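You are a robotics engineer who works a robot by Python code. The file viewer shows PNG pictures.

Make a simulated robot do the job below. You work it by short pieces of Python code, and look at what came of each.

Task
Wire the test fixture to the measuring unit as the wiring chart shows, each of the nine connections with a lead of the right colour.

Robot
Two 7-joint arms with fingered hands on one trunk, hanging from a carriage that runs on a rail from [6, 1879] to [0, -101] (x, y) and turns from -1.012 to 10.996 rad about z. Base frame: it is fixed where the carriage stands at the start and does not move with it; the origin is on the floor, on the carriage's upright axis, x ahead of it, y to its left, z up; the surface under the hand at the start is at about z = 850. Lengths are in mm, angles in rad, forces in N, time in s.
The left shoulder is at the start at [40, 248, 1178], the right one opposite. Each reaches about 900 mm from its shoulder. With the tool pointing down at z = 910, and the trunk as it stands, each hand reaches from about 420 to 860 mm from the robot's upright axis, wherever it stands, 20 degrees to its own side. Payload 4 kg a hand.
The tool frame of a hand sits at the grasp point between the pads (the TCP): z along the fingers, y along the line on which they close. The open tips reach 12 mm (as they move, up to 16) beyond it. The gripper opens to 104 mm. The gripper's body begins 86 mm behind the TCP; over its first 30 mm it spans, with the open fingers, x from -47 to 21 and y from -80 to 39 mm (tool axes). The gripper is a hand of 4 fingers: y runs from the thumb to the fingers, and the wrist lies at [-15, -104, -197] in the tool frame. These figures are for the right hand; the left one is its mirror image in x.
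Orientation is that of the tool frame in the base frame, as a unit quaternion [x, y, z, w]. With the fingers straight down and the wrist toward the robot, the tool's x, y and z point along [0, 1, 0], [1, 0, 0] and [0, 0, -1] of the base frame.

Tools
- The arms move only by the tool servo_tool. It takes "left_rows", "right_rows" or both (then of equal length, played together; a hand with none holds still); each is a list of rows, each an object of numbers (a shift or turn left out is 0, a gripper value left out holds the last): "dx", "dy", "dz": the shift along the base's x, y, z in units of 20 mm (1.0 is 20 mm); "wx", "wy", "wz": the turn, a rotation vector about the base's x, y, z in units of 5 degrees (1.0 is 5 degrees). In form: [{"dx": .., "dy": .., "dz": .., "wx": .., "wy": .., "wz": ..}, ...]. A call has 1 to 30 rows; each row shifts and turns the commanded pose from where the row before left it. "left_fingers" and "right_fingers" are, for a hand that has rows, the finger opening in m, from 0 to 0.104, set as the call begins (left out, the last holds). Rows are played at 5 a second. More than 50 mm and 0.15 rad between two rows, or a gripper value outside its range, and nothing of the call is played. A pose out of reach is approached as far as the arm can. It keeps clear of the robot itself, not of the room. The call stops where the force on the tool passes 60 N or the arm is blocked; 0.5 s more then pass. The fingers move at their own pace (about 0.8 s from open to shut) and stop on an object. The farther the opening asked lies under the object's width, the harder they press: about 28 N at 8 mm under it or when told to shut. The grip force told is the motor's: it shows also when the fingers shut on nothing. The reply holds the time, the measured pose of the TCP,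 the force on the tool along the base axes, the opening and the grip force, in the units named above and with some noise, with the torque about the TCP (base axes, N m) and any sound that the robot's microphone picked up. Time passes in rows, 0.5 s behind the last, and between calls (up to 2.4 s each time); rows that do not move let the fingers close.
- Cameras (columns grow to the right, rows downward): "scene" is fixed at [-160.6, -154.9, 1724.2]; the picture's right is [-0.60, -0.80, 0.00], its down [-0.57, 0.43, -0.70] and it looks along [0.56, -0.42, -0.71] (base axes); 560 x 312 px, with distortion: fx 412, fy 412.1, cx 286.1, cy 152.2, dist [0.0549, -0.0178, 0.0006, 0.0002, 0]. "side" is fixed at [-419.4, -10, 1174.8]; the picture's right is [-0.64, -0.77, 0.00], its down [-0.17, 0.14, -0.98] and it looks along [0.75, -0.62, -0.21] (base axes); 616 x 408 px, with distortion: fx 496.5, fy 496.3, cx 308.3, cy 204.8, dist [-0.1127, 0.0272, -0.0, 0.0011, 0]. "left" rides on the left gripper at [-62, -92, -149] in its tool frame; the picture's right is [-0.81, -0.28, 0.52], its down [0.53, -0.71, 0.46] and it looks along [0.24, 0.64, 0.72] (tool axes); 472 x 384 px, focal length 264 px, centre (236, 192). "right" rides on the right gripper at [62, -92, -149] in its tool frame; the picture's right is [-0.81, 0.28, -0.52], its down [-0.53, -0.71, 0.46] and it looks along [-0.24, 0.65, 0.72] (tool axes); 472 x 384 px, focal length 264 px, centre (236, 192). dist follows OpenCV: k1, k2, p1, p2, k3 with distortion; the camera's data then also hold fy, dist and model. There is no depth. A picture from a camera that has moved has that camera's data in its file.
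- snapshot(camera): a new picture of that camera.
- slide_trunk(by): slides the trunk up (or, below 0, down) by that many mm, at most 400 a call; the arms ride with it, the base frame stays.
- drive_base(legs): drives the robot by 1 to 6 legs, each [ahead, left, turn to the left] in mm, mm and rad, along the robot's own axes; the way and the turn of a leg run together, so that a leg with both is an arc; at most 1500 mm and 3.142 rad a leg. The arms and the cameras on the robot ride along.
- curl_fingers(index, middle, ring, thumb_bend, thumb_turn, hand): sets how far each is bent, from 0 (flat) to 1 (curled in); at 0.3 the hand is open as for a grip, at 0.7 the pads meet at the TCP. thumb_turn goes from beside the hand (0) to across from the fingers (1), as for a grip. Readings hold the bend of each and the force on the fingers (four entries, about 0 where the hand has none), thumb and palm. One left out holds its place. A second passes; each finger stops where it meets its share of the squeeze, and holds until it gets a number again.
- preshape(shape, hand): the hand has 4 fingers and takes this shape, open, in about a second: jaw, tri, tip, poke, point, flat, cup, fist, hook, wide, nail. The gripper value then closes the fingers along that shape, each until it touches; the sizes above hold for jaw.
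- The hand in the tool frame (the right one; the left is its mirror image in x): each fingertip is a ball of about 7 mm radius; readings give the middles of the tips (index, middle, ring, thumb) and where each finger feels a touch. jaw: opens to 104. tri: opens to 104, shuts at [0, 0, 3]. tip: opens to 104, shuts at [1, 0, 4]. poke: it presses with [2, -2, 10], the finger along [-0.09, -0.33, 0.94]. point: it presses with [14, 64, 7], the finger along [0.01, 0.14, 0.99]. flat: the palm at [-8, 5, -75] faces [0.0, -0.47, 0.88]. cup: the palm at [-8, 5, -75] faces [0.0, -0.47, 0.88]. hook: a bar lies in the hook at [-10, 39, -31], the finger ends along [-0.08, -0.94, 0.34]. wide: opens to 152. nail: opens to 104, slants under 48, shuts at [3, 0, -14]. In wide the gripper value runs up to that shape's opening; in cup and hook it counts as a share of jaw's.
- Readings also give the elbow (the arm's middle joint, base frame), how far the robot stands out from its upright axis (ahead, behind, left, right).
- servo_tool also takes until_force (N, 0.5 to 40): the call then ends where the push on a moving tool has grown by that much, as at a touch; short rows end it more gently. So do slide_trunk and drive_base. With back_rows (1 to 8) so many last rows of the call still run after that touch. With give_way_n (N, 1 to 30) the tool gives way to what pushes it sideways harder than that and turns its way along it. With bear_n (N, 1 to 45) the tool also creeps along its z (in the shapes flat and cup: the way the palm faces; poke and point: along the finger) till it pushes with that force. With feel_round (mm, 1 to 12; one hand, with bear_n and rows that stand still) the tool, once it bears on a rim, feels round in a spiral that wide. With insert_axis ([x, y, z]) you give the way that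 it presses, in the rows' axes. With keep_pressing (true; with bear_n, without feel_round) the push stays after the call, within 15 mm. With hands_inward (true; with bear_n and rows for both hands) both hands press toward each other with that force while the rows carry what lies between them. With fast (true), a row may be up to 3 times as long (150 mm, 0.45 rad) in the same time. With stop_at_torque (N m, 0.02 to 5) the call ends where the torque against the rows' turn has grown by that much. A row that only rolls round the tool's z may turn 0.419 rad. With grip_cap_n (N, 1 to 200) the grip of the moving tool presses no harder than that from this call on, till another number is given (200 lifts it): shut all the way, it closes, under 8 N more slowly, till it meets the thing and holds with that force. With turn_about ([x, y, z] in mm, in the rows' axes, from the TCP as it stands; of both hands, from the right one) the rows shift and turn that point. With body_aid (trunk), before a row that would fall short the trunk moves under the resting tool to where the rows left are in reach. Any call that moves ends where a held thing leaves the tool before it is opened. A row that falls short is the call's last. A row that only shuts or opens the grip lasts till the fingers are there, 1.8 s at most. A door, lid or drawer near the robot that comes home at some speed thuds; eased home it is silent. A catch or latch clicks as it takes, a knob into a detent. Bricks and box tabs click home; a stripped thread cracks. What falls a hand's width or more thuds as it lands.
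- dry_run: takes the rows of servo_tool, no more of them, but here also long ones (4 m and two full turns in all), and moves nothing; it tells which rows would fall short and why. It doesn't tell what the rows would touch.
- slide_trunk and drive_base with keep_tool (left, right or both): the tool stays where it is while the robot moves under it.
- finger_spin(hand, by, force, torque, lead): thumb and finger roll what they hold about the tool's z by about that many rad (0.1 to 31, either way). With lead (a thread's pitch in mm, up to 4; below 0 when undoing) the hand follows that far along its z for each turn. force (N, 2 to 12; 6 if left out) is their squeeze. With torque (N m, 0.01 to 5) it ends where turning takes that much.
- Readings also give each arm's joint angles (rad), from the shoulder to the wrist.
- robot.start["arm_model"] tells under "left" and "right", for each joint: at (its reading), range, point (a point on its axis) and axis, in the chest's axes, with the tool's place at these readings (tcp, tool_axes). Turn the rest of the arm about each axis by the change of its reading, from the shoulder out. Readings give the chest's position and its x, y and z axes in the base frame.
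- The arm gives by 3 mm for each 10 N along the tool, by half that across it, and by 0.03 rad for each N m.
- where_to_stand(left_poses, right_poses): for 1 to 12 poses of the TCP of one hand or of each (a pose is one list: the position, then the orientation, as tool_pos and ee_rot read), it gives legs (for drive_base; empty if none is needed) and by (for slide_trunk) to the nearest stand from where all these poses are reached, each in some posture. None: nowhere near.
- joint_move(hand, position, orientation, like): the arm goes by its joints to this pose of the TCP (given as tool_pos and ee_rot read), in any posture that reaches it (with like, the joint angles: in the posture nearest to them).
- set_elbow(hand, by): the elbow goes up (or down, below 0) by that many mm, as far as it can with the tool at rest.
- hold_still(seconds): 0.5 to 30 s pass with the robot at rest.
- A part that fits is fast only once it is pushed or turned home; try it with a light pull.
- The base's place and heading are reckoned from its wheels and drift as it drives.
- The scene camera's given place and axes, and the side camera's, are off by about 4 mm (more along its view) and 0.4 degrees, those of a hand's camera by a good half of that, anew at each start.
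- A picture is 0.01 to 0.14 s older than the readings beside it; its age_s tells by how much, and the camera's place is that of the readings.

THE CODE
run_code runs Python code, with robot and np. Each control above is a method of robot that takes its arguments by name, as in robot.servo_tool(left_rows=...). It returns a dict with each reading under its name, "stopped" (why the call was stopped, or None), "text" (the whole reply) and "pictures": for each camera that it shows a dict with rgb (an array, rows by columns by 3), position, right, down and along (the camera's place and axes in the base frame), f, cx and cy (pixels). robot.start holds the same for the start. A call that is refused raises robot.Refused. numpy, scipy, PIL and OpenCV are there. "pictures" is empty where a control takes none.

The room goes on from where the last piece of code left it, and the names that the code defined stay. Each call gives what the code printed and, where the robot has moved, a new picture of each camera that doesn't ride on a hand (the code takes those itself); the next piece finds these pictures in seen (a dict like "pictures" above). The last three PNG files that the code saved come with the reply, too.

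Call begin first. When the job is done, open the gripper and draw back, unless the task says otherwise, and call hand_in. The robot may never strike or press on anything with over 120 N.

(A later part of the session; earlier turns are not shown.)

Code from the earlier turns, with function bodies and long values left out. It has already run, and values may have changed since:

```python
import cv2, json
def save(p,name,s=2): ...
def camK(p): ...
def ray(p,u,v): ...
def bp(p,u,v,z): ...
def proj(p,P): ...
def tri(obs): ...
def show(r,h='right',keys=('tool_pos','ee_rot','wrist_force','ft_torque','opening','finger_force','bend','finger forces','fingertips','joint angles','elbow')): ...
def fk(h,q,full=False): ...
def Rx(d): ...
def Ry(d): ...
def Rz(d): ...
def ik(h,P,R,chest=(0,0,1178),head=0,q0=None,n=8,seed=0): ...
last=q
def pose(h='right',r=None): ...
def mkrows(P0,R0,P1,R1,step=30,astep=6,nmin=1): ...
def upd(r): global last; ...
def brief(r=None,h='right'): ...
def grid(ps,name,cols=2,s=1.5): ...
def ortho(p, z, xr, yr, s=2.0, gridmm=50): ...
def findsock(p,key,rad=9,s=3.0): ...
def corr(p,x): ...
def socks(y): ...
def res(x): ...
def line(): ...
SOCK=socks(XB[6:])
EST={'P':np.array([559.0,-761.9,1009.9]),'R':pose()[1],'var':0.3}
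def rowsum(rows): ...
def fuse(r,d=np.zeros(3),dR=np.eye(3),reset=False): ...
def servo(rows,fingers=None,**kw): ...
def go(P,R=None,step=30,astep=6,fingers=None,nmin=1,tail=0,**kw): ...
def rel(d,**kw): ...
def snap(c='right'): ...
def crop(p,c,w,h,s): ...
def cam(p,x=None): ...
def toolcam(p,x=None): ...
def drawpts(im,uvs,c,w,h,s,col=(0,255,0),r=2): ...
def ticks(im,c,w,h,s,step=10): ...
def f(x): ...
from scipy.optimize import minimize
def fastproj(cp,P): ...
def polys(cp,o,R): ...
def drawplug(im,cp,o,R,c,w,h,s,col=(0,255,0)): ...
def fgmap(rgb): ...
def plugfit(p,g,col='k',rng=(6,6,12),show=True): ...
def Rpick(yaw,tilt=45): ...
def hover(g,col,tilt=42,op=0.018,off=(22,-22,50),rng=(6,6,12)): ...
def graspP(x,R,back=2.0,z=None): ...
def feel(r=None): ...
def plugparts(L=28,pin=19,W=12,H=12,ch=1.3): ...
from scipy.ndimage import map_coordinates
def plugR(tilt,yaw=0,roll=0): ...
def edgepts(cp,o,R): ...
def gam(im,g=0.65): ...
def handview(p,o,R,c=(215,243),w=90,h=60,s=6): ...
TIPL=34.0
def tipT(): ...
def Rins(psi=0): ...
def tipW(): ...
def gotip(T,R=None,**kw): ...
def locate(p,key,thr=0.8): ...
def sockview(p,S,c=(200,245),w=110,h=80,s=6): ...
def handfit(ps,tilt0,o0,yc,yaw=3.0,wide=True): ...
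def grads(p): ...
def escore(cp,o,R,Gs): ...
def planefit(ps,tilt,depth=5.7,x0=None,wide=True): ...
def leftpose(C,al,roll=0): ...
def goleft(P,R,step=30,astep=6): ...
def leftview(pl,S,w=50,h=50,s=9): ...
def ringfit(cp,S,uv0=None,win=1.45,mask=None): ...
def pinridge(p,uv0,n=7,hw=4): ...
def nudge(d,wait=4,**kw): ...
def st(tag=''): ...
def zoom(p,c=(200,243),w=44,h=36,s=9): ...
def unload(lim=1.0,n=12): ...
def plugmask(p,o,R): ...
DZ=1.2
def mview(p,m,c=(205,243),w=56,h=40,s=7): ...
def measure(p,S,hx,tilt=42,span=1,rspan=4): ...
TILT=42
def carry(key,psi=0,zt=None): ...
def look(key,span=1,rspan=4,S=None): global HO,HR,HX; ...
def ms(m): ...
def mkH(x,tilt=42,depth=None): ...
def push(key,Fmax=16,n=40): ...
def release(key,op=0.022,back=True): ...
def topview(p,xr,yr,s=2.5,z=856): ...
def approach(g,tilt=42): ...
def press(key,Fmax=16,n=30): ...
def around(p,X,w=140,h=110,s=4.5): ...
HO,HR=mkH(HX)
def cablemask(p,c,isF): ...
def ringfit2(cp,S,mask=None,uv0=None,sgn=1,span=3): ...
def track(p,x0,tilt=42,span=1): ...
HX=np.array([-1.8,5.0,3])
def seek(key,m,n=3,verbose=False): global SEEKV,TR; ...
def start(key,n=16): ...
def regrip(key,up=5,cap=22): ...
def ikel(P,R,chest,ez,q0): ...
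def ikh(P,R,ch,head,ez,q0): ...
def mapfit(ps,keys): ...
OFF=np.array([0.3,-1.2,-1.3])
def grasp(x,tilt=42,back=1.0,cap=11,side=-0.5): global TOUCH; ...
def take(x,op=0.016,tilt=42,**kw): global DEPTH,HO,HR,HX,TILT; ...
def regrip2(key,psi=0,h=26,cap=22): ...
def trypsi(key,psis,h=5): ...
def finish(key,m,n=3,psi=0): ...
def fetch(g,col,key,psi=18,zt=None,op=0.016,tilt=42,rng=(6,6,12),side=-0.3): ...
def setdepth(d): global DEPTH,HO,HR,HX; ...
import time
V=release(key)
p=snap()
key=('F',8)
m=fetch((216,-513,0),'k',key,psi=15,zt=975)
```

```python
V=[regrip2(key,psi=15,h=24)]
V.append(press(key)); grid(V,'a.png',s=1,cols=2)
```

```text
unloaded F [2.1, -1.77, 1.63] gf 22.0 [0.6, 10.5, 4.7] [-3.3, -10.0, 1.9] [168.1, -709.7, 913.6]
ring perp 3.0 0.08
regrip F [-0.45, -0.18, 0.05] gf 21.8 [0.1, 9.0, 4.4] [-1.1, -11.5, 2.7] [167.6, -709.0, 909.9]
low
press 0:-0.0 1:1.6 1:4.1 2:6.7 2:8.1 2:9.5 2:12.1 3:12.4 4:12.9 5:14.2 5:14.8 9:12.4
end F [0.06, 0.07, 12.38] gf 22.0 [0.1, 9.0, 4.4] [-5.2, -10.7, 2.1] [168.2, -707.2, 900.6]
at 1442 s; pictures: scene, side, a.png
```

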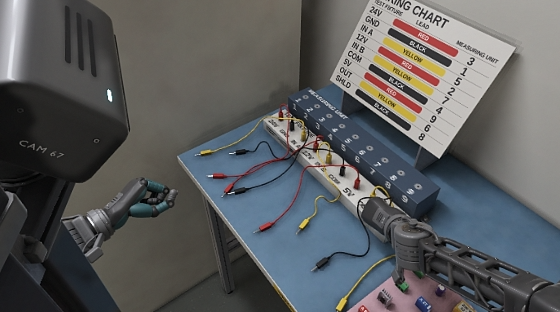

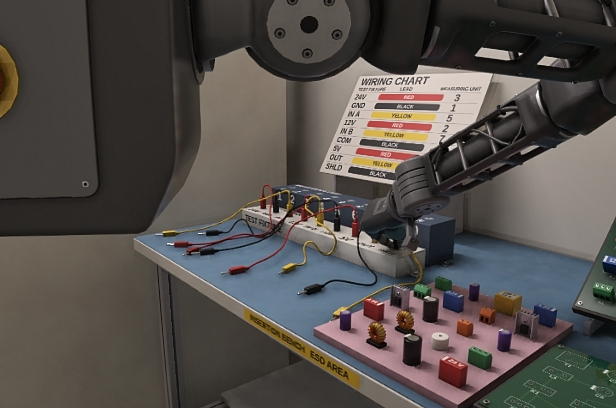

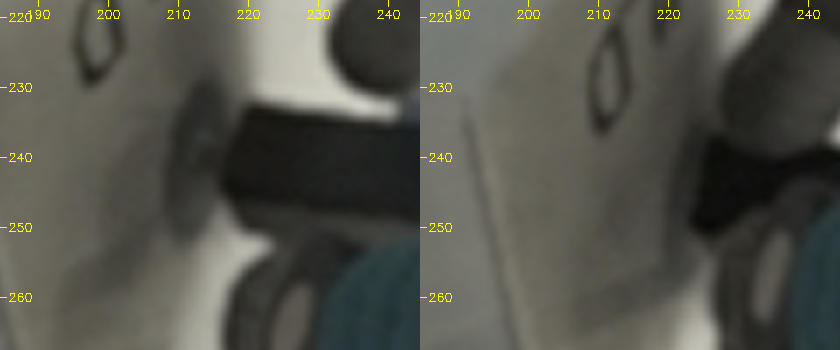

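```python
V=[regrip2(key,psi=15,h=27,cap=25)]
V.append(press(key,Fmax=16.5,n=16)); grid(V,'a.png',s=1,cols=2)
```

```text
unloaded F [2.83, -2.21, 1.38] gf 22.1 [0.1, 9.0, 4.4] [-3.5, -10.9, 2.6] [167.2, -706.5, 901.4]
ring perp -0.3 0.13
regrip F [0.45, -0.03, 0.16] gf 25.1 [0.9, 11.5, 3.8] [-0.6, -9.7, 2.7] [166.0, -712.0, 914.3]
pinch skewed None
press 0:1.4 1:4.0 2:6.2 2:7.6 2:7.7 3:9.9 3:10.6 5:12.5 5:14.4 5:15.3 5:15.7 7:16.4
end F [-0.3, 1.61, 16.39] gf 25.0 [0.9, 11.5, 3.8] [-5.2, -9.2, 1.7] [165.9, -709.8, 907.1]
at 1461 s; pictures: scene, side, a.png
```

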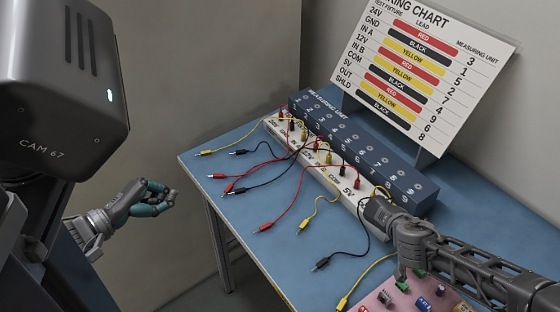

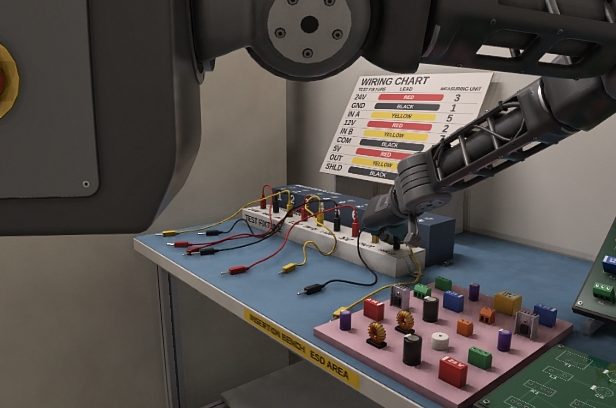

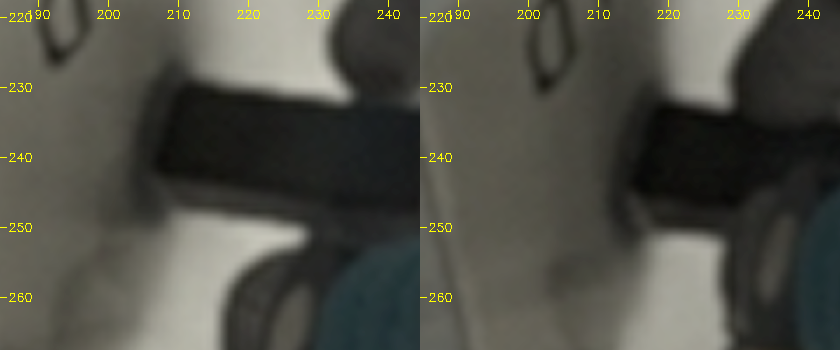

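```python
V=release(key)
p=snap(); grid([V[0],p,snap('left')],'a.png',s=1.2); brief()
print([k for k in last.keys()])
```

```text
unloaded F [2.36, -1.33, 0.03] gf 25.4 [0.9, 11.5, 3.8] [-2.7, -8.5, 2.4] [165.3, -711.0, 909.2]
back F None gf 0.0 [0.0, 18.6, 4.3] [-0.2, -18.7, 2.7] [150.0, -658.2, 986.4]
right P [ 150.  -658.2  986.4] z-axis [ 0.19 -0.72 -0.67] F [0.9, -0.4, -1.0] op 24.0 gf 0.0 elb [-295.8, -525.7, 1298.4] q [ 0.57  1.8  -1.04  2.3   0.17 -0.46  0.43] stop None
['stopped', 'text', 'clock', 'left_tool_pos', 'left_ee_rot', 'left_wrist_force', 'left_ft_torque', 'left_opening', 'left_finger_force', 'left_shape', 'left_bend', 'left_finger forces', 'left_fingertips', 'left_joint angles', 'left_elbow', 'right_tool_pos', 'right_ee_rot', 'right_wrist_force', 'right_ft_torque', 'right_opening', 'right_finger_force', 'right_shape', 'right_bend', 'right_finger forces', 'right_fingertips', 'right_joint angles', 'right_elbow', "right joints allow a turn about the tool's z of", 'trunk travel left (down, up)', 'robot x, y, heading', 'stands out', 'chest position', 'chest axes', 'pictures']
at 1473 s; pictures: scene, side, a.png
```

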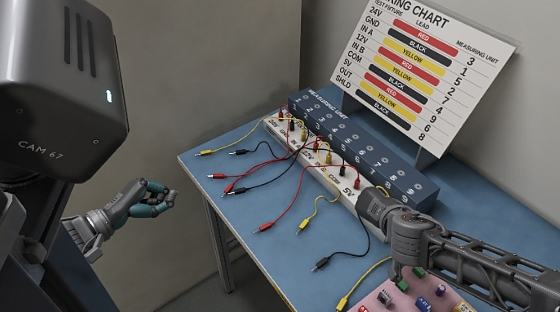

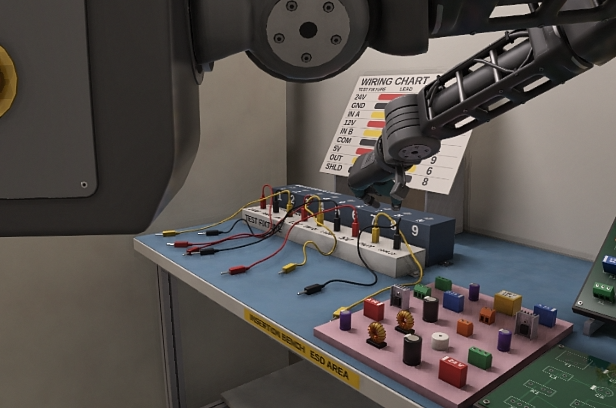

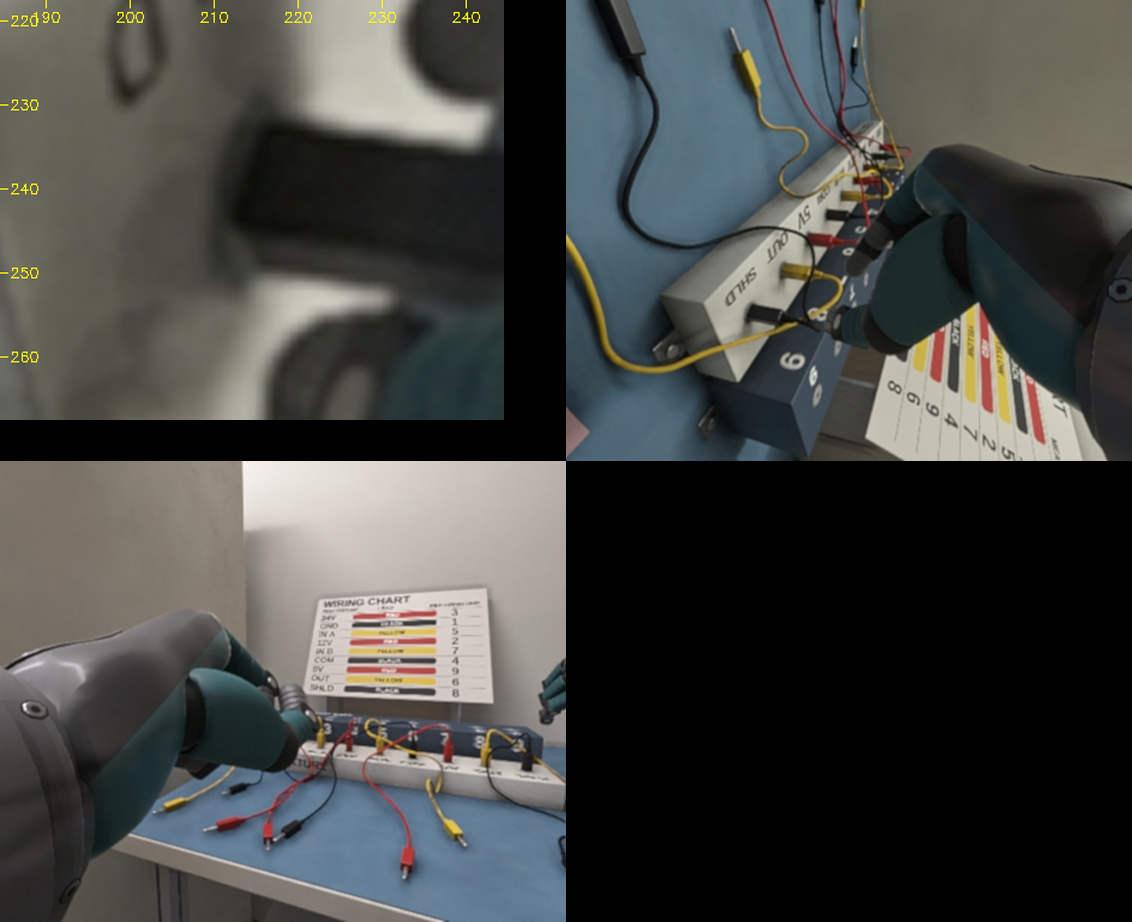

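```python
go((165,-600,1045),Rpick(-30,0)); brief(); brief(h='left'); print(last['robot x, y, heading'],last['stands out'],last['chest position'])
r=upd(robot.drive_base(legs=[[0,0,0.59],[0,-54,0]])); print(r['stopped'],r['robot x, y, heading'],r['chest position'])
fuse(last,reset=True); brief(); brief(h='left')
```

```text
right P [ 164.3 -598.4 1041.9] z-axis [-0.  0. -1.] F [1.1, 0.6, -0.3] op 24.0 gf 0.0 elb [-281.3, -537.5, 1281.4] q [ 0.65  1.71 -0.72  2.27  1.21 -0.92  0.7 ] stop None
left P [ 412.4 -294.2 1022. ] z-axis [-0.24 -0.81 -0.54] F [-0.3, 0.3, 0.5] op 0.0 gf 0.1 elb [383.3, 279.1, 1040.0] q [ 0.37  0.84 -0.83  2.13  0.25 -0.18  1.18] stop None
[-2.1, -35.4, -0.59] [518.0, 94.0, 555.0, 645.0] [-0.4, -36.2, 1246.8]
None [1.0, -87.7, 0.0] [0.2, -88.4, 1247.0]
right P [ 451.1 -463.4 1043.3] z-axis [-0. -0. -1.] F [-0.1, -0.2, -0.4] op 24.0 gf 0.1 elb [44.6, -660.1, 1278.3] q [ 0.65  1.71 -0.72  2.27  1.21 -0.92  0.7 ] stop None
left P [ 484.9  -74.7 1021.5] z-axis [ 0.25 -0.8  -0.54] F [-1.2, -0.5, -0.3] op 0.0 gf 0.1 elb [143.7, 385.6, 1038.2] q [ 0.37  0.84 -0.83  2.13  0.25 -0.18  1.18] stop None
at 1479 s; pictures: scene, side
```

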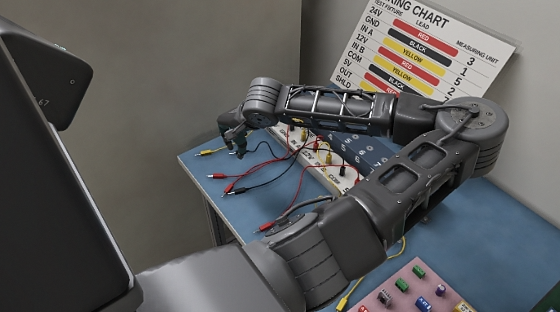

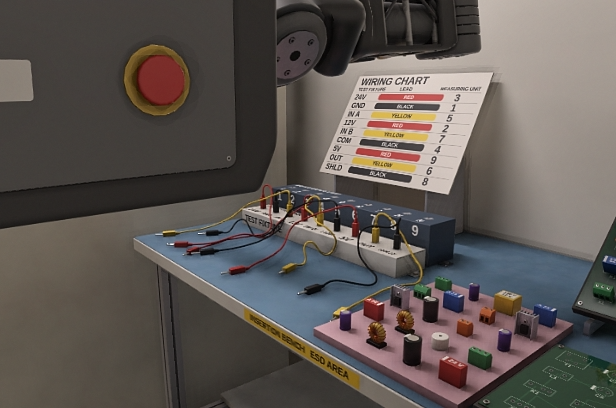

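```python
goleft(*leftpose((440,-150,1090),(0.45,-0.85,-0.15)))
PS=[]
for P in [(500,-700,1060),(540,-760,1040),(430,-760,1040)]:
    go(P,Rins(10),tail=3); PS.append(snap()); brief()
S2=mapfit(PS,[('M',i) for i in range(9)])
grid(PS+[snap('left')],'a.png',s=1.6)
```

```text
left P [ 518.7 -306.  1028.3] z-axis [-0.15 -0.81 -0.57] F [0.5, -0.2, -0.1] op 0.0 gf 0.1 elb [348.2, 221.2, 1159.6] q [ 1.3   0.28 -1.71  1.43  0.62  0.21  1.3 ] stop None
right P [ 499.3 -701.6 1061.1] z-axis [ 0.13 -0.73 -0.67] F [0.23, -0.56, 0.36] op 24.0 gf 0.1 elb [41.6, -658.8, 1293.7] q [ 0.53  1.76 -0.75  2.    0.58 -0.88  0.37] stop None
right P [ 539.8 -760.  1038.3] z-axis [ 0.13 -0.73 -0.67] F [0.26, -0.29, -0.16] op 24.0 gf 0.0 elb [66.5, -662.8, 1249.5] q [ 0.52  1.59 -0.71  1.72  0.6  -0.78  0.18] stop None
right P [ 429.  -760.5 1040.3] z-axis [ 0.13 -0.73 -0.67] F [-0.43, 0.33, 0.14] op 24.0 gf 0.2 elb [-6.5, -642.9, 1354.9] q [ 0.55  2.01 -1.02  2.04  0.42 -0.59  0.62] stop None
10 [-0.68  0.49 -0.67  0.  ] 0.5884321330649438
[(609, 'M1', [-2.0, 2.8]), (609, 'M2', [-1.7, 2.9]), (609, 'M3', [-1.2, 2.9]), (610, 'M0', [-0.4, 0.3]), (610, 'M1', [-0.2, -0.2]), (610, 'M2', [-0.9, -0.7]), (611, 'M1', [-2.5, 2.1]), (611, 'M2', [-2.0, 1.9]), (611, 'M3', [-1.2, 1.5]), (611, 'M4', [-1.1, 0.7])]
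at 1486 s; pictures: scene, side, a.png
```

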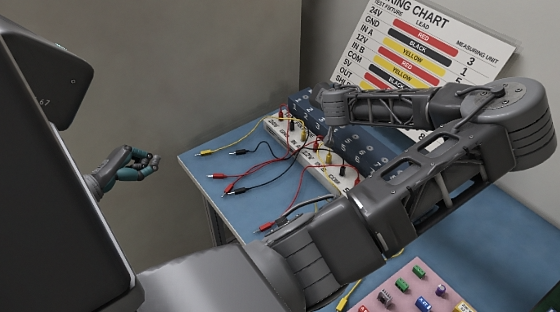

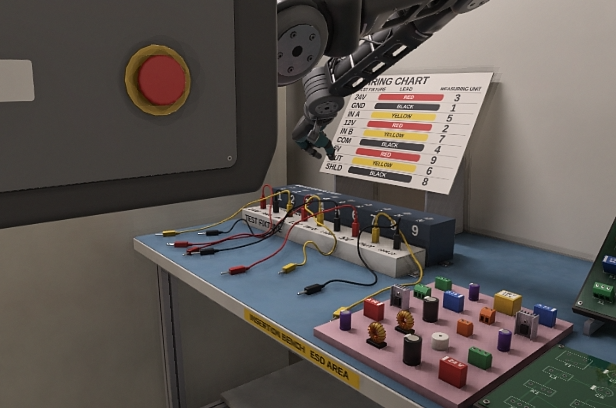

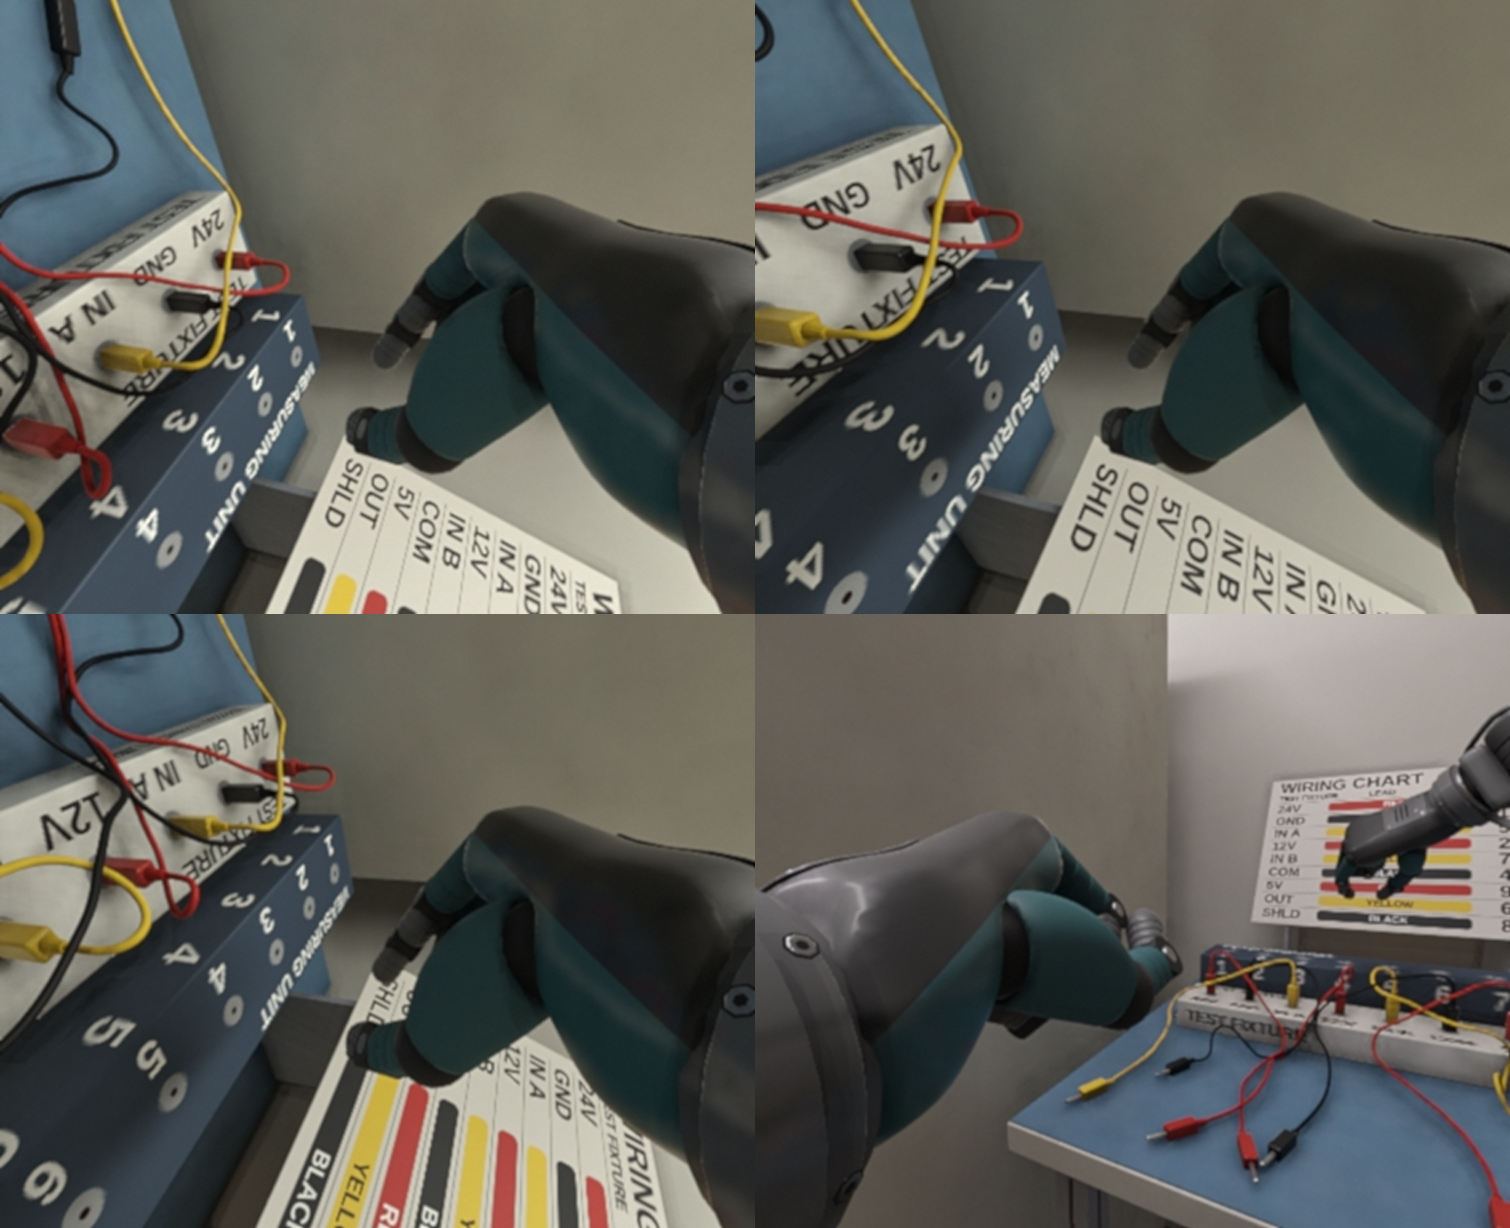

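```python
go((500,-660,1040),Rpick(0,-5)); go((580,-590,1000),Rpick(-28,30),fingers=0.016); brief()
g=(604,-557,-28)
x,p,im=hover(g,'k',op=0.016,rng=(12,12,20))
grid([im,p],'a.png',s=1.5)
```

```text
right P [ 579.8 -590.5  999.7] z-axis [ 0.24  0.44 -0.86] F [0.1, 0.0, 0.2] op 15.8 gf 0.0 elb [87.1, -656.3, 1210.5] q [ 0.43  1.46 -0.57  1.65  1.41 -0.64  0.84] stop None
right P [ 613.2 -586.7  905.6] z-axis [ 0.31  0.59 -0.74] F [0.31, -0.03, -0.09] op 15.8 gf 0.0 elb [112.0, -631.1, 1127.3] q [ 0.36  1.18 -0.54  1.35  1.7  -0.47  0.41] stop None
plug [ 603.11 -556.44  -24.87] 520
at 1491 s; pictures: scene, side, a.png
```

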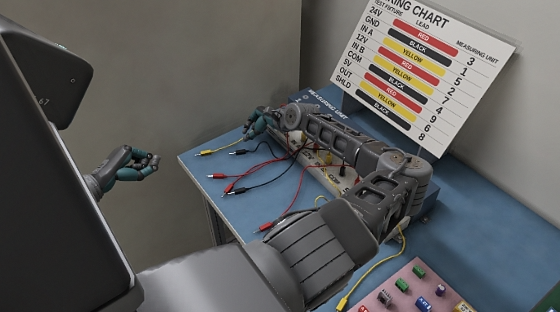

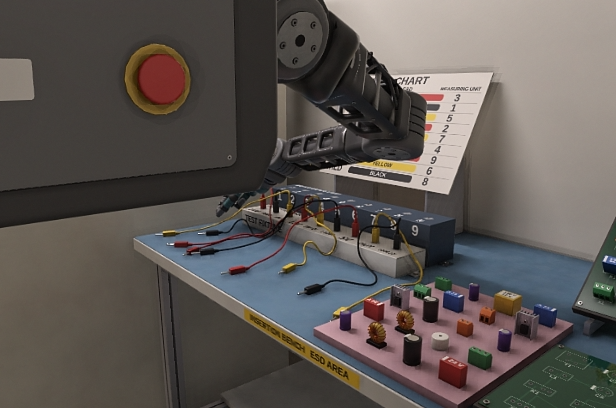

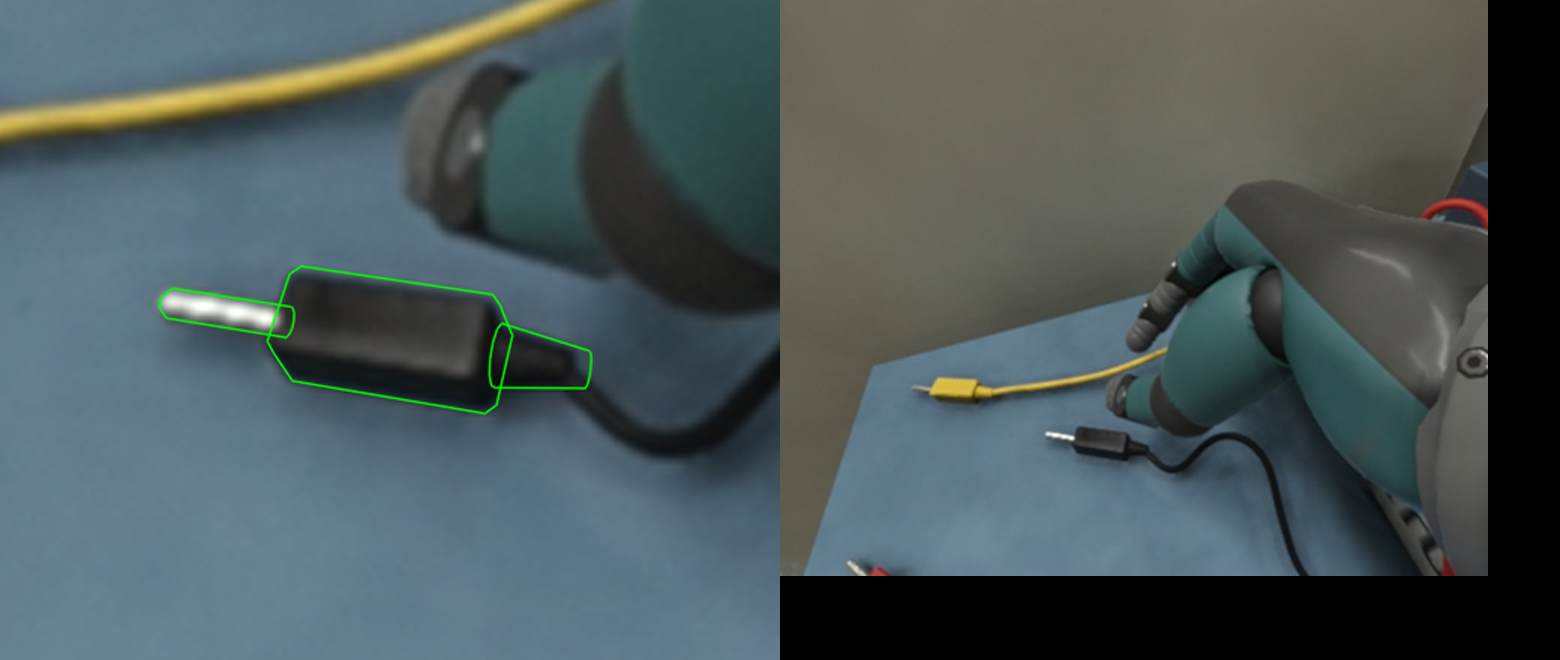

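```python
key=('M',0)
V=take(x,op=0.016,side=-0.3)
held=last['right_finger forces'][0]>2.5
if held and abs(HX[2])<10:
    P=EST['P'].copy()
    go((P[0],P[1]-15,950),Rpick(-15,25),step=20,astep=5); feel()
    go((P[0],-620,1005),Rpick(0,-5),step=15,astep=5); feel()
    go((610,-700,1020),Rins(10),step=15,astep=5,tail=3); feel(); brief()
grid(V,'a.png',s=1); grid([snap(),snap('left')],'b.png',s=1.6)
```

```text
touch [ 601.3 -560.3  863.5] [-1.0, -0.8, 0.5] [None, None, None, [-4.7, -18.0, 10.8]]
grip 7.4 4.5 [-0.08, 0.05, 0.93]
  ff [4.8, 0.0, 0.1, 0.0, 4.8, 0.1] tips [0.7, 9.9, 3.3] [-0.4, -12.9, 3.0] touch [[1.5, 5.1, 4.2], None, None, [-0.1, -7.3, 3.0]] tq [0.01, 0.0, 0.02] bend [0.67, 1.0, 1.0, 0.66, 1.0] {}
  planefit [-2.42 -0.7   1.76] score 0.642 tip [20.86 -3.46 26.58]
DEPTH 5.8
  ff [4.9, 0.1, 0.1, 0.1, 4.9, 0.1] tips [0.7, 9.9, 3.3] [-0.4, -12.9, 3.0] touch [[1.9, 4.7, 3.7], None, None, [-0.2, -7.7, 3.4]] tq [-0.02, 0.01, -0.01] bend [0.67, 1.0, 1.0, 0.66, 1.0] {}
  ff [4.9, 0.0, 0.0, 0.1, 5.0, 0.1] tips [0.7, 9.9, 3.3] [-0.4, -12.9, 3.0] touch [[1.2, 5.2, 3.7], None, None, [0.1, -7.2, 2.8]] tq [-0.01, 0.01, 0.0] bend [0.67, 1.0, 1.0, 0.66, 1.0] {}
  ff [5.2, 0.0, 0.0, 0.0, 5.2, 0.0] tips [0.5, 10.8, 4.7] [-0.3, -11.6, 2.9] touch [[0.3, 5.6, 3.9], None, None, [0.3, -5.7, 2.6]] tq [-0.02, -0.01, -0.01] bend [0.65, 1.0, 1.0, 0.67, 1.0] {}
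right P [ 609.2 -700.7 1019.8] z-axis [ 0.15 -0.73 -0.67] F [-0.28, 0.08, -0.39] op 5.2 gf 4.4 elb [131.1, -641.0, 1177.1] q [ 0.71  1.28 -0.78  1.62  0.44 -0.94  0.12] stop None
at 1507 s; pictures: scene, side, a.png, b.png
```

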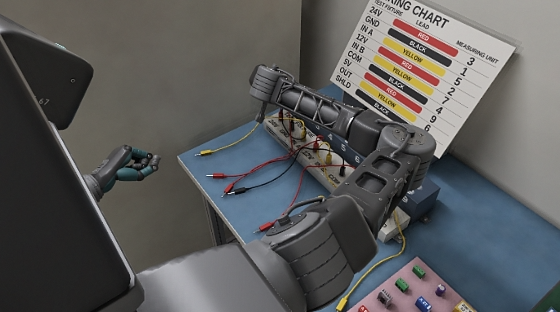

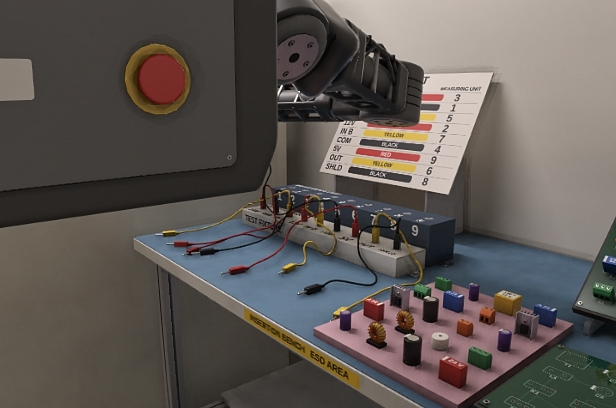

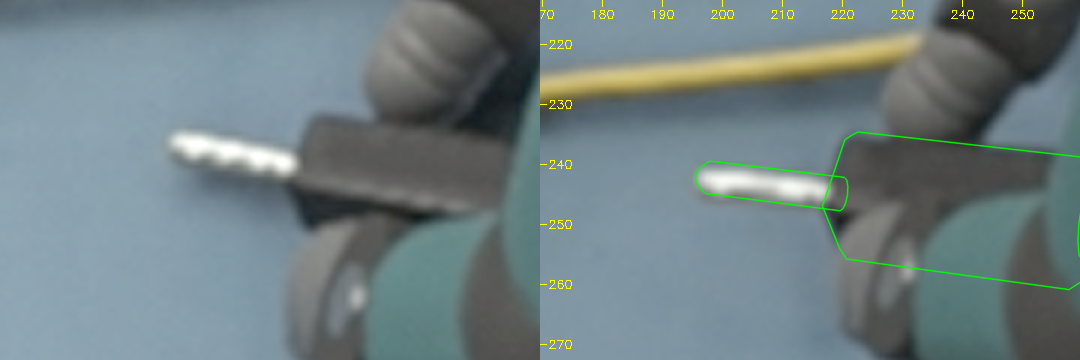

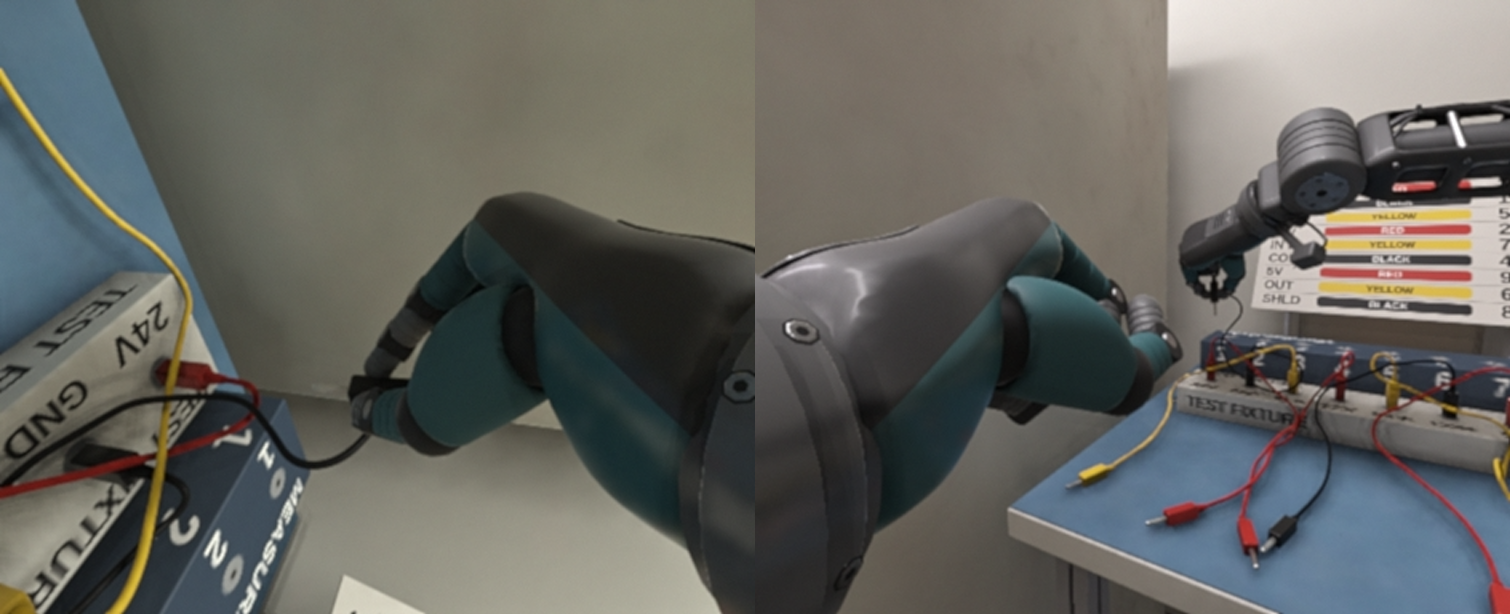

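```python
S=SOCK[key]+OFF
gotip(S+[0,30,45],Rins(10),step=12); gotip(S+[0,0,35],Rins(10),step=10,tail=2); p0=snap(); gotip(S+[0,0,14],Rins(10),step=8,tail=4); brief(); feel()
m=look(key,span=2,rspan=6); print(ms(m))
grid([zoom(p0,c=(190,243),w=100,h=70,s=6),mview(m['p'],m,c=(200,243),w=80,h=60,s=6),zoom(m['p'],c=(200,243),w=80,h=60,s=6)],'a.png',s=1,cols=3); grid([m['p'],snap('left')],'b.png',s=1.6)
```

```text
right P [ 617.1 -805.8  981.5] z-axis [ 0.15 -0.73 -0.67] F [0.23, -0.13, -0.23] op 5.8 gf 5.0 elb [140.3, -637.1, 1170.7] q [ 0.73  1.24 -0.81  1.26  0.56 -0.64 -0.08] stop None
  ff [5.5, 0.0, 0.1, 0.0, 5.4, 0.0] tips [1.9, 10.7, 4.5] [0.6, -12.2, 2.8] touch [[1.4, 6.2, 3.9], None, None, [0.3, -5.6, 2.8]] tq [-0.01, -0.01, -0.03] bend [0.66, 1.0, 1.0, 0.67, 1.0] {}
perp -0.38 along -1.8 h 14.6 cal 30.5 q 0.47 e 0.16 F [0.2, -0.1, -0.2] hx [-2.5, 0.1, 0.8]
at 1512 s; pictures: scene, side, a.png, b.png
```

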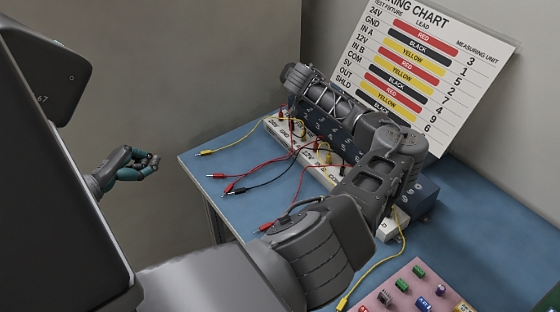

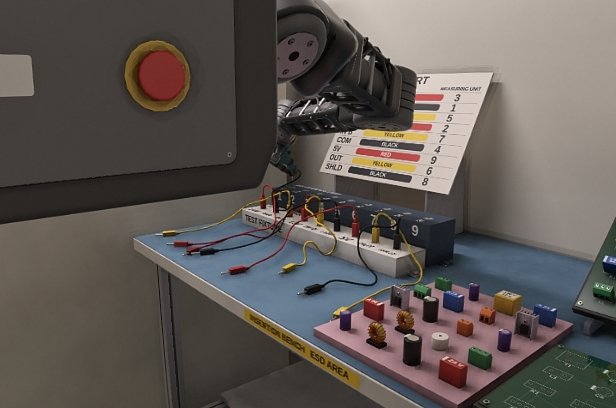

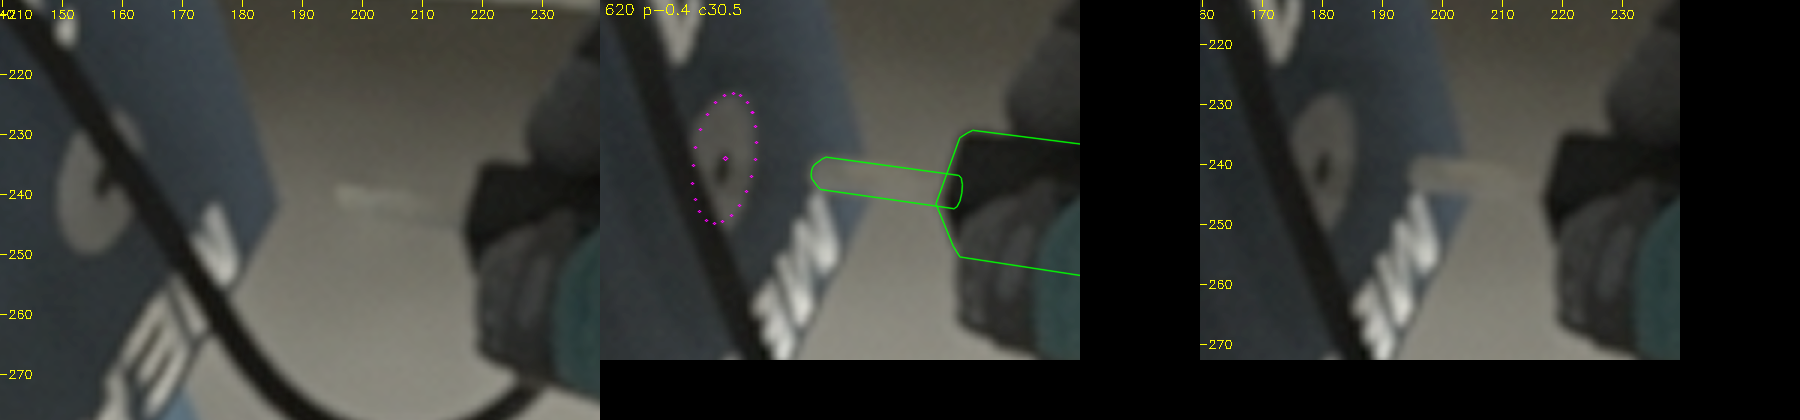

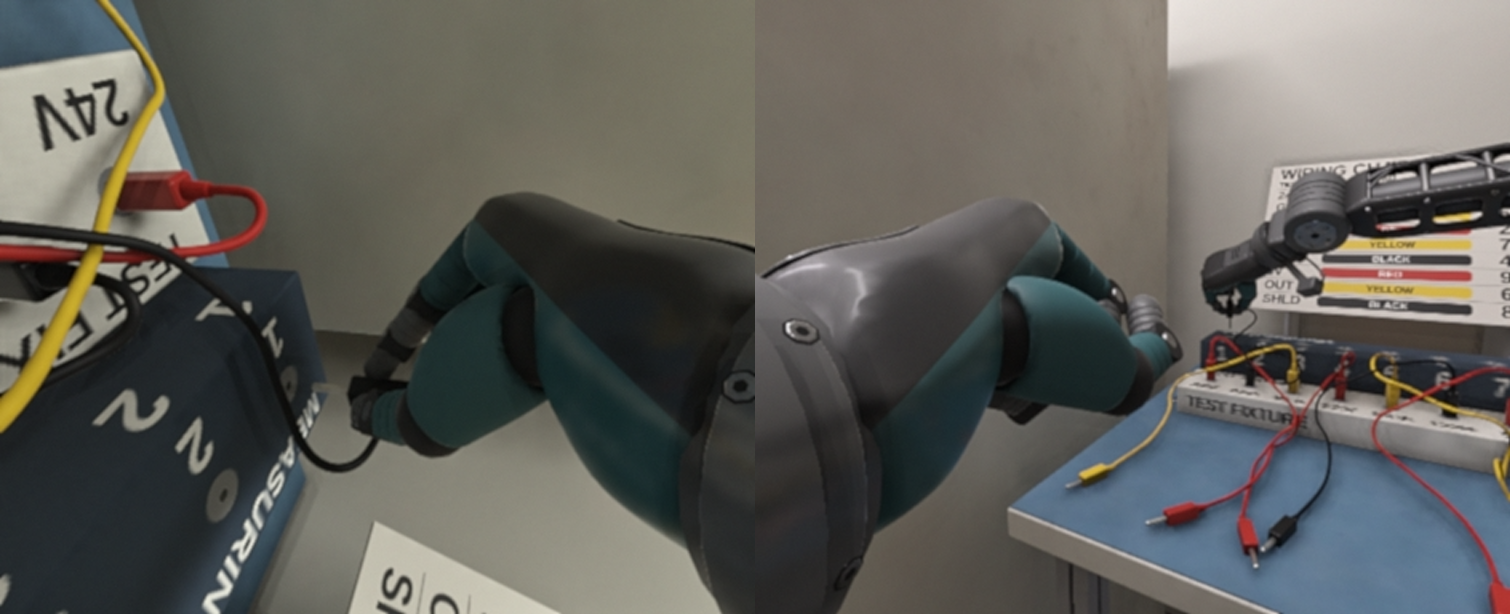

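```python
from scipy.special import erf
def pixplane(cp,U,V,z):
    K,d,R,c=camK(cp); W=np.stack([(U-K[0,2])/K[0,0],(V-K[1,2])/K[1,1],np.ones_like(U,float)],-1)@R
    return c+W*((z-c[2])/W[...,2])[...,None]
def lg(p,s=0.6): return np.log(cv2.GaussianBlur(p['rgb'].astype(np.float32).mean(2),(0,0),s)+10)
def cmaskM(p,c):
    f=cv2.GaussianBlur(p['rgb'].astype(np.float32),(0,0),0.7); g=f.mean(2); u,v=int(c[0]),int(c[1]); ref=np.median(g[max(0,v-25):v+25,max(0,u-18):u+6])
    sat=(f[...,0]-f[...,2])/(f[...,0]+f[...,2]+10)>0.2
    dark=(g<0.66*ref)&(f[...,2]-f[...,0]<1.5)
    n,lab,stt,_=cv2.connectedComponentsWithStats(dark.astype(np.uint8)); big=np.isin(lab,np.where(stt[:,4]>25)[0])&dark
    return cv2.dilate((sat|big).astype(np.uint8),cv2.getStructuringElement(cv2.MORPH_ELLIPSE,(5,5)))==0
def ringtemp(cp,S,mask,span=5):
    c=fastproj(cp,S[None])[0]; u0,v0=int(round(c[0])),int(round(c[1])); ss=3; W,H=22,30
    U,V=np.meshgrid(u0+np.arange(-W*ss,W*ss+1)/ss,v0+np.arange(-H*ss,H*ss+1)/ss); X=pixplane(cp,U,V,S[2]); r=np.linalg.norm(X[...,:2]-S[:2],axis=-1)
    T=cv2.GaussianBlur(((r<8.2)*1.0-1.3*(r<2.1)).astype(np.float32),(0,0),0.9*ss); g=lg(cp)
    Uu,Vv=np.meshgrid(u0+np.arange(-W+span+2,W-span-1),v0+np.arange(-H+span+2,H-span-1)); G=g[Vv,Uu]; Mk=mask[Vv,Uu]
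    def sc(x,fix=None):
        co=[(Vv-x[1]-v0+H)*ss,(Uu-x[0]-u0+W)*ss]; t=map_coordinates(T,co,order=1)
        ok=(Mk&(map_coordinates(r,co,order=1)<12.5)) if fix is None else fix
        if ok.sum()<60: return 0,ok
        A=np.stack([np.ones(ok.sum()),Uu[ok]-u0,Vv[ok]-v0],1); Pj=lambda y:y-A@np.linalg.lstsq(A,y,rcond=None)[0]
        a,b=Pj(t[ok]),Pj(G[ok]); return -float(a@b/np.sqrt((a@a)*(b@b)+1e-9)),ok
    x=min([np.array([a,b],float) for a in range(-span,span+1) for b in range(-span,span+1)],key=lambda x:sc(x)[0]); ok=sc(x)[1]
    rr=minimize(lambda x:sc(x,ok)[0],x,method='Nelder-Mead',options=dict(initial_simplex=np.vstack([x,x+np.eye(2)*.5]),xatol=.02,fatol=1e-6))
    return c+rr.x,-rr.fun
def handmask(p):
    m=plugmask(p,HO,HR); m=cv2.erode(m.astype(np.uint8),np.ones((3,3),np.uint8))>0; m[:,212:]=False; return m
REF=None
def mref(p,key):
    global REF
    cp=cam(p); S=SOCK[key]+OFF; c=fastproj(cp,S[None])[0]; mk=cmaskM(p,c)&handmask(p)
    uv,e=ringtemp(cp,S,mk); Sr=bp(cp,*uv,S[2])
    U,V=np.meshgrid(np.arange(int(uv[0])-45,int(uv[0])+35),np.arange(int(uv[1])-45,int(uv[1])+45)); X=pixplane(cp,U,V,S[2]-0.6)
    ok=mk[V,U]&(np.linalg.norm((X-Sr)[...,:2],axis=-1)<38)&(X[...,1]<Sr[1]+42)&(X[...,1]>Sr[1]-36)&(X[...,0]<642)&(X[...,0]>140)
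    g=lg(p); h=g-cv2.GaussianBlur(g*mk,(0,0),4)/(cv2.GaussianBlur(mk.astype(np.float32),(0,0),4)+1e-3)
    REF=dict(key=key,X=X[ok],v=h[V,U][ok],Sr=Sr,e=e,uv=uv,d=np.zeros(2),ok=(U[ok],V[ok])); print('ref',p['id'],'ncc %.2f'%e,(Sr-S).round(1),ok.sum()); return REF
def ptrack(p,span=4):
    cp=cam(p); c=fastproj(cp,REF['Sr'][None])[0]; mk=cmaskM(p,c)&handmask(p); g=lg(p)
    h=g-cv2.GaussianBlur(g*mk,(0,0),4)/(cv2.GaussianBlur(mk.astype(np.float32),(0,0),4)+1e-3); Q=fastproj(cp,REF['X']); mf=mk.astype(np.float32)
    w=np.exp(-np.sum((REF['X']-REF['Sr'])[:,:2]**2,1)/2/22**2)
    def sc(x,ok=None):
        co=[Q[:,1]+x[1],Q[:,0]+x[0]]; ok=map_coordinates(mf,co,order=0)>0.5 if ok is None else ok
        a=np.tanh(map_coordinates(h,co,order=3,prefilter=False)[ok]*3)*w[ok]; b=np.tanh(REF['v'][ok]*3)*w[ok]
        return -float(a@b/np.sqrt((a@a)*(b@b)+1e-9)),ok
    x=min([np.array([a,b],float) for a in range(-span,span+1) for b in range(-span,span+1)],key=lambda x:sc(x)[0]); ok=sc(x)[1]
    rr=minimize(lambda x:sc(x,ok)[0],x,method='Nelder-Mead',options=dict(initial_simplex=np.vstack([x,x+np.eye(2)*.5]),xatol=.02,fatol=1e-6))
    return c+rr.x,-rr.fun
def measure(p,S,hx,tilt=42,span=1,rspan=4):
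    hx,q=track(p,hx,tilt,span); o,R=mkH(hx,tilt); cp=cam(p)
    if S[2]>910 and REF is not None and np.linalg.norm(REF['Sr']-S)<15: uv,e=ptrack(p)
    elif S[2]>910: uv,e=ringtemp(cp,S,cmaskM(p,fastproj(cp,S[None])[0])&plugmask(p,o,R))
    else: uv,e=ringfit2(cp,S,plugmask(p,o,R),sgn=1,span=rspan)
    T=p['P']+p['R']@(o+TIPL*R[:,1]); Sr=bp(cp,*uv,S[2])
    a=Sr-cp['position']; a[2]=0; a/=np.linalg.norm(a); n=np.array([-a[1],a[0],0])
    Tc=bp(cp,*fastproj(cp,T[None])[0],S[2]-DZ)
    return dict(hx=hx,q=q,uv=uv,e=e,a=a,n=n,T=T,Sr=Sr,perp=float((T-Sr)@n),along=float((T-Sr)@a),h=float(T[2]-S[2]+DZ),cal=float((Tc-Sr)@a),o=o,R=R)
def mview(p,m,c=(205,243),w=56,h=40,s=7):
    im=crop(p,c,w,h,s); k=220/max(60,np.percentile(im,99)); im=gam(np.clip(im*k,0,255),0.8); drawplug(im,toolcam(p),m['o'],m['R'],c,w,h,s); t=np.linspace(0,2*np.pi,24); cp=cam(p)
    drawpts(im,fastproj(cp,m['Sr']+8.3*np.stack([np.cos(t),np.sin(t),0*t],1)),c,w,h,s,(255,0,255),1); drawpts(im,[m['uv']],c,w,h,s,(255,0,255),2)
    cv2.putText(im,'%d p%.1f c%.1f'%(p['id'],m['perp'],m['cal']),(4,14),0,0.5,(255,255,0),1); return im
def refview(p):
    q=dict(p); im=np.clip(p['rgb']*2.0,0,255).astype(np.uint8); im[REF['ok'][1],REF['ok'][0],1]=np.clip(im[REF['ok'][1],REF['ok'][0],1].astype(int)+40,0,255); q['rgb']=im
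    return crop(q,REF['uv'],100,90,4)
p=m['p']; t0=time.time(); mref(p,key); m=look(key); print(ms(m),time.time()-t0)
m0=measure(p0,SOCK[key]+OFF,HX,TILT); 
grid([refview(p),mview(m['p'],m,c=(200,243),w=80,h=60,s=6),mview(p0,m0,c=(180,243),w=80,h=60,s=6)],'a.png',s=1,cols=3)
```

```text
ref 620 ncc 0.91 [ 1.1 -1.4  0. ] 2727
perp 0.45 along -1.3 h 14.6 cal 31.0 q 0.47 e 0.99 F [0.2, -0.1, -0.2] hx [-2.5, 0.1, 0.6] 2.392913579940796
at 1512 s; pictures: a.png
```

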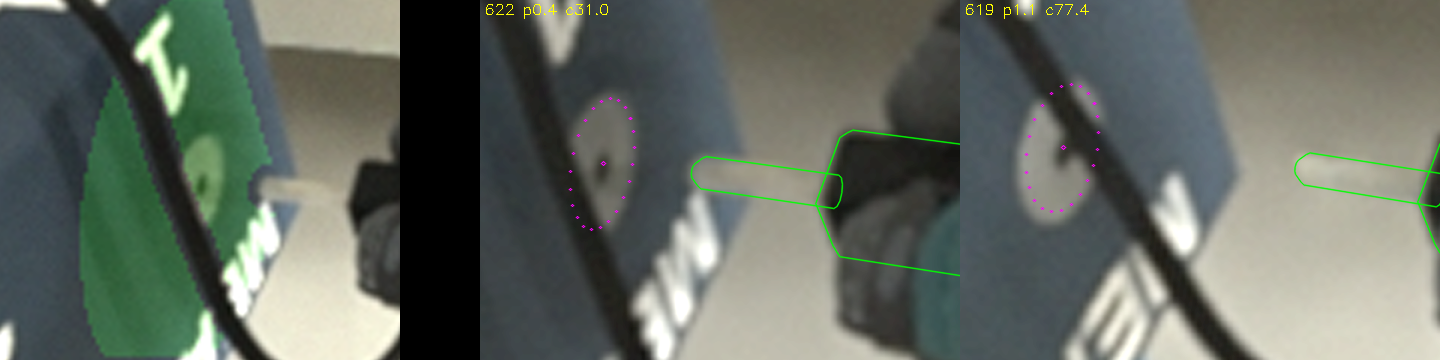

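```python
V=[]
for pp in (p0,p):
    cp=cam(pp); c=fastproj(cp,REF['Sr'][None])[0]; mk=cmaskM(pp,c)&handmask(pp)
    print(c,ptrack(pp),ringtemp(cp,REF['Sr'],mk))
    q=dict(pp); im=np.clip(pp['rgb']*2.0,0,255).astype(np.uint8); im[~mk,0]=200; q['rgb']=im; V.append(zoom(q,c=c.round(),w=70,h=70,s=8))
    q=dict(pp); q['rgb']=np.clip(pp['rgb']*2.5,0,255).astype(np.uint8); V.append(zoom(q,c=c.round(),w=35,h=35,s=16))
grid(V,'a.png',s=0.9,cols=2)
```

```text
[157.18 237.41] (array([156.81, 237.12]), np.float64(0.851063782083226)) (array([155.78, 239.18]), np.float64(0.9385559195665227))
[180.02 239.79] (array([180.05, 239.8 ]), np.float64(0.9964989017768091)) (array([180.01, 239.89]), np.float64(0.8912454233296132))
at 1512 s; pictures: a.png
```

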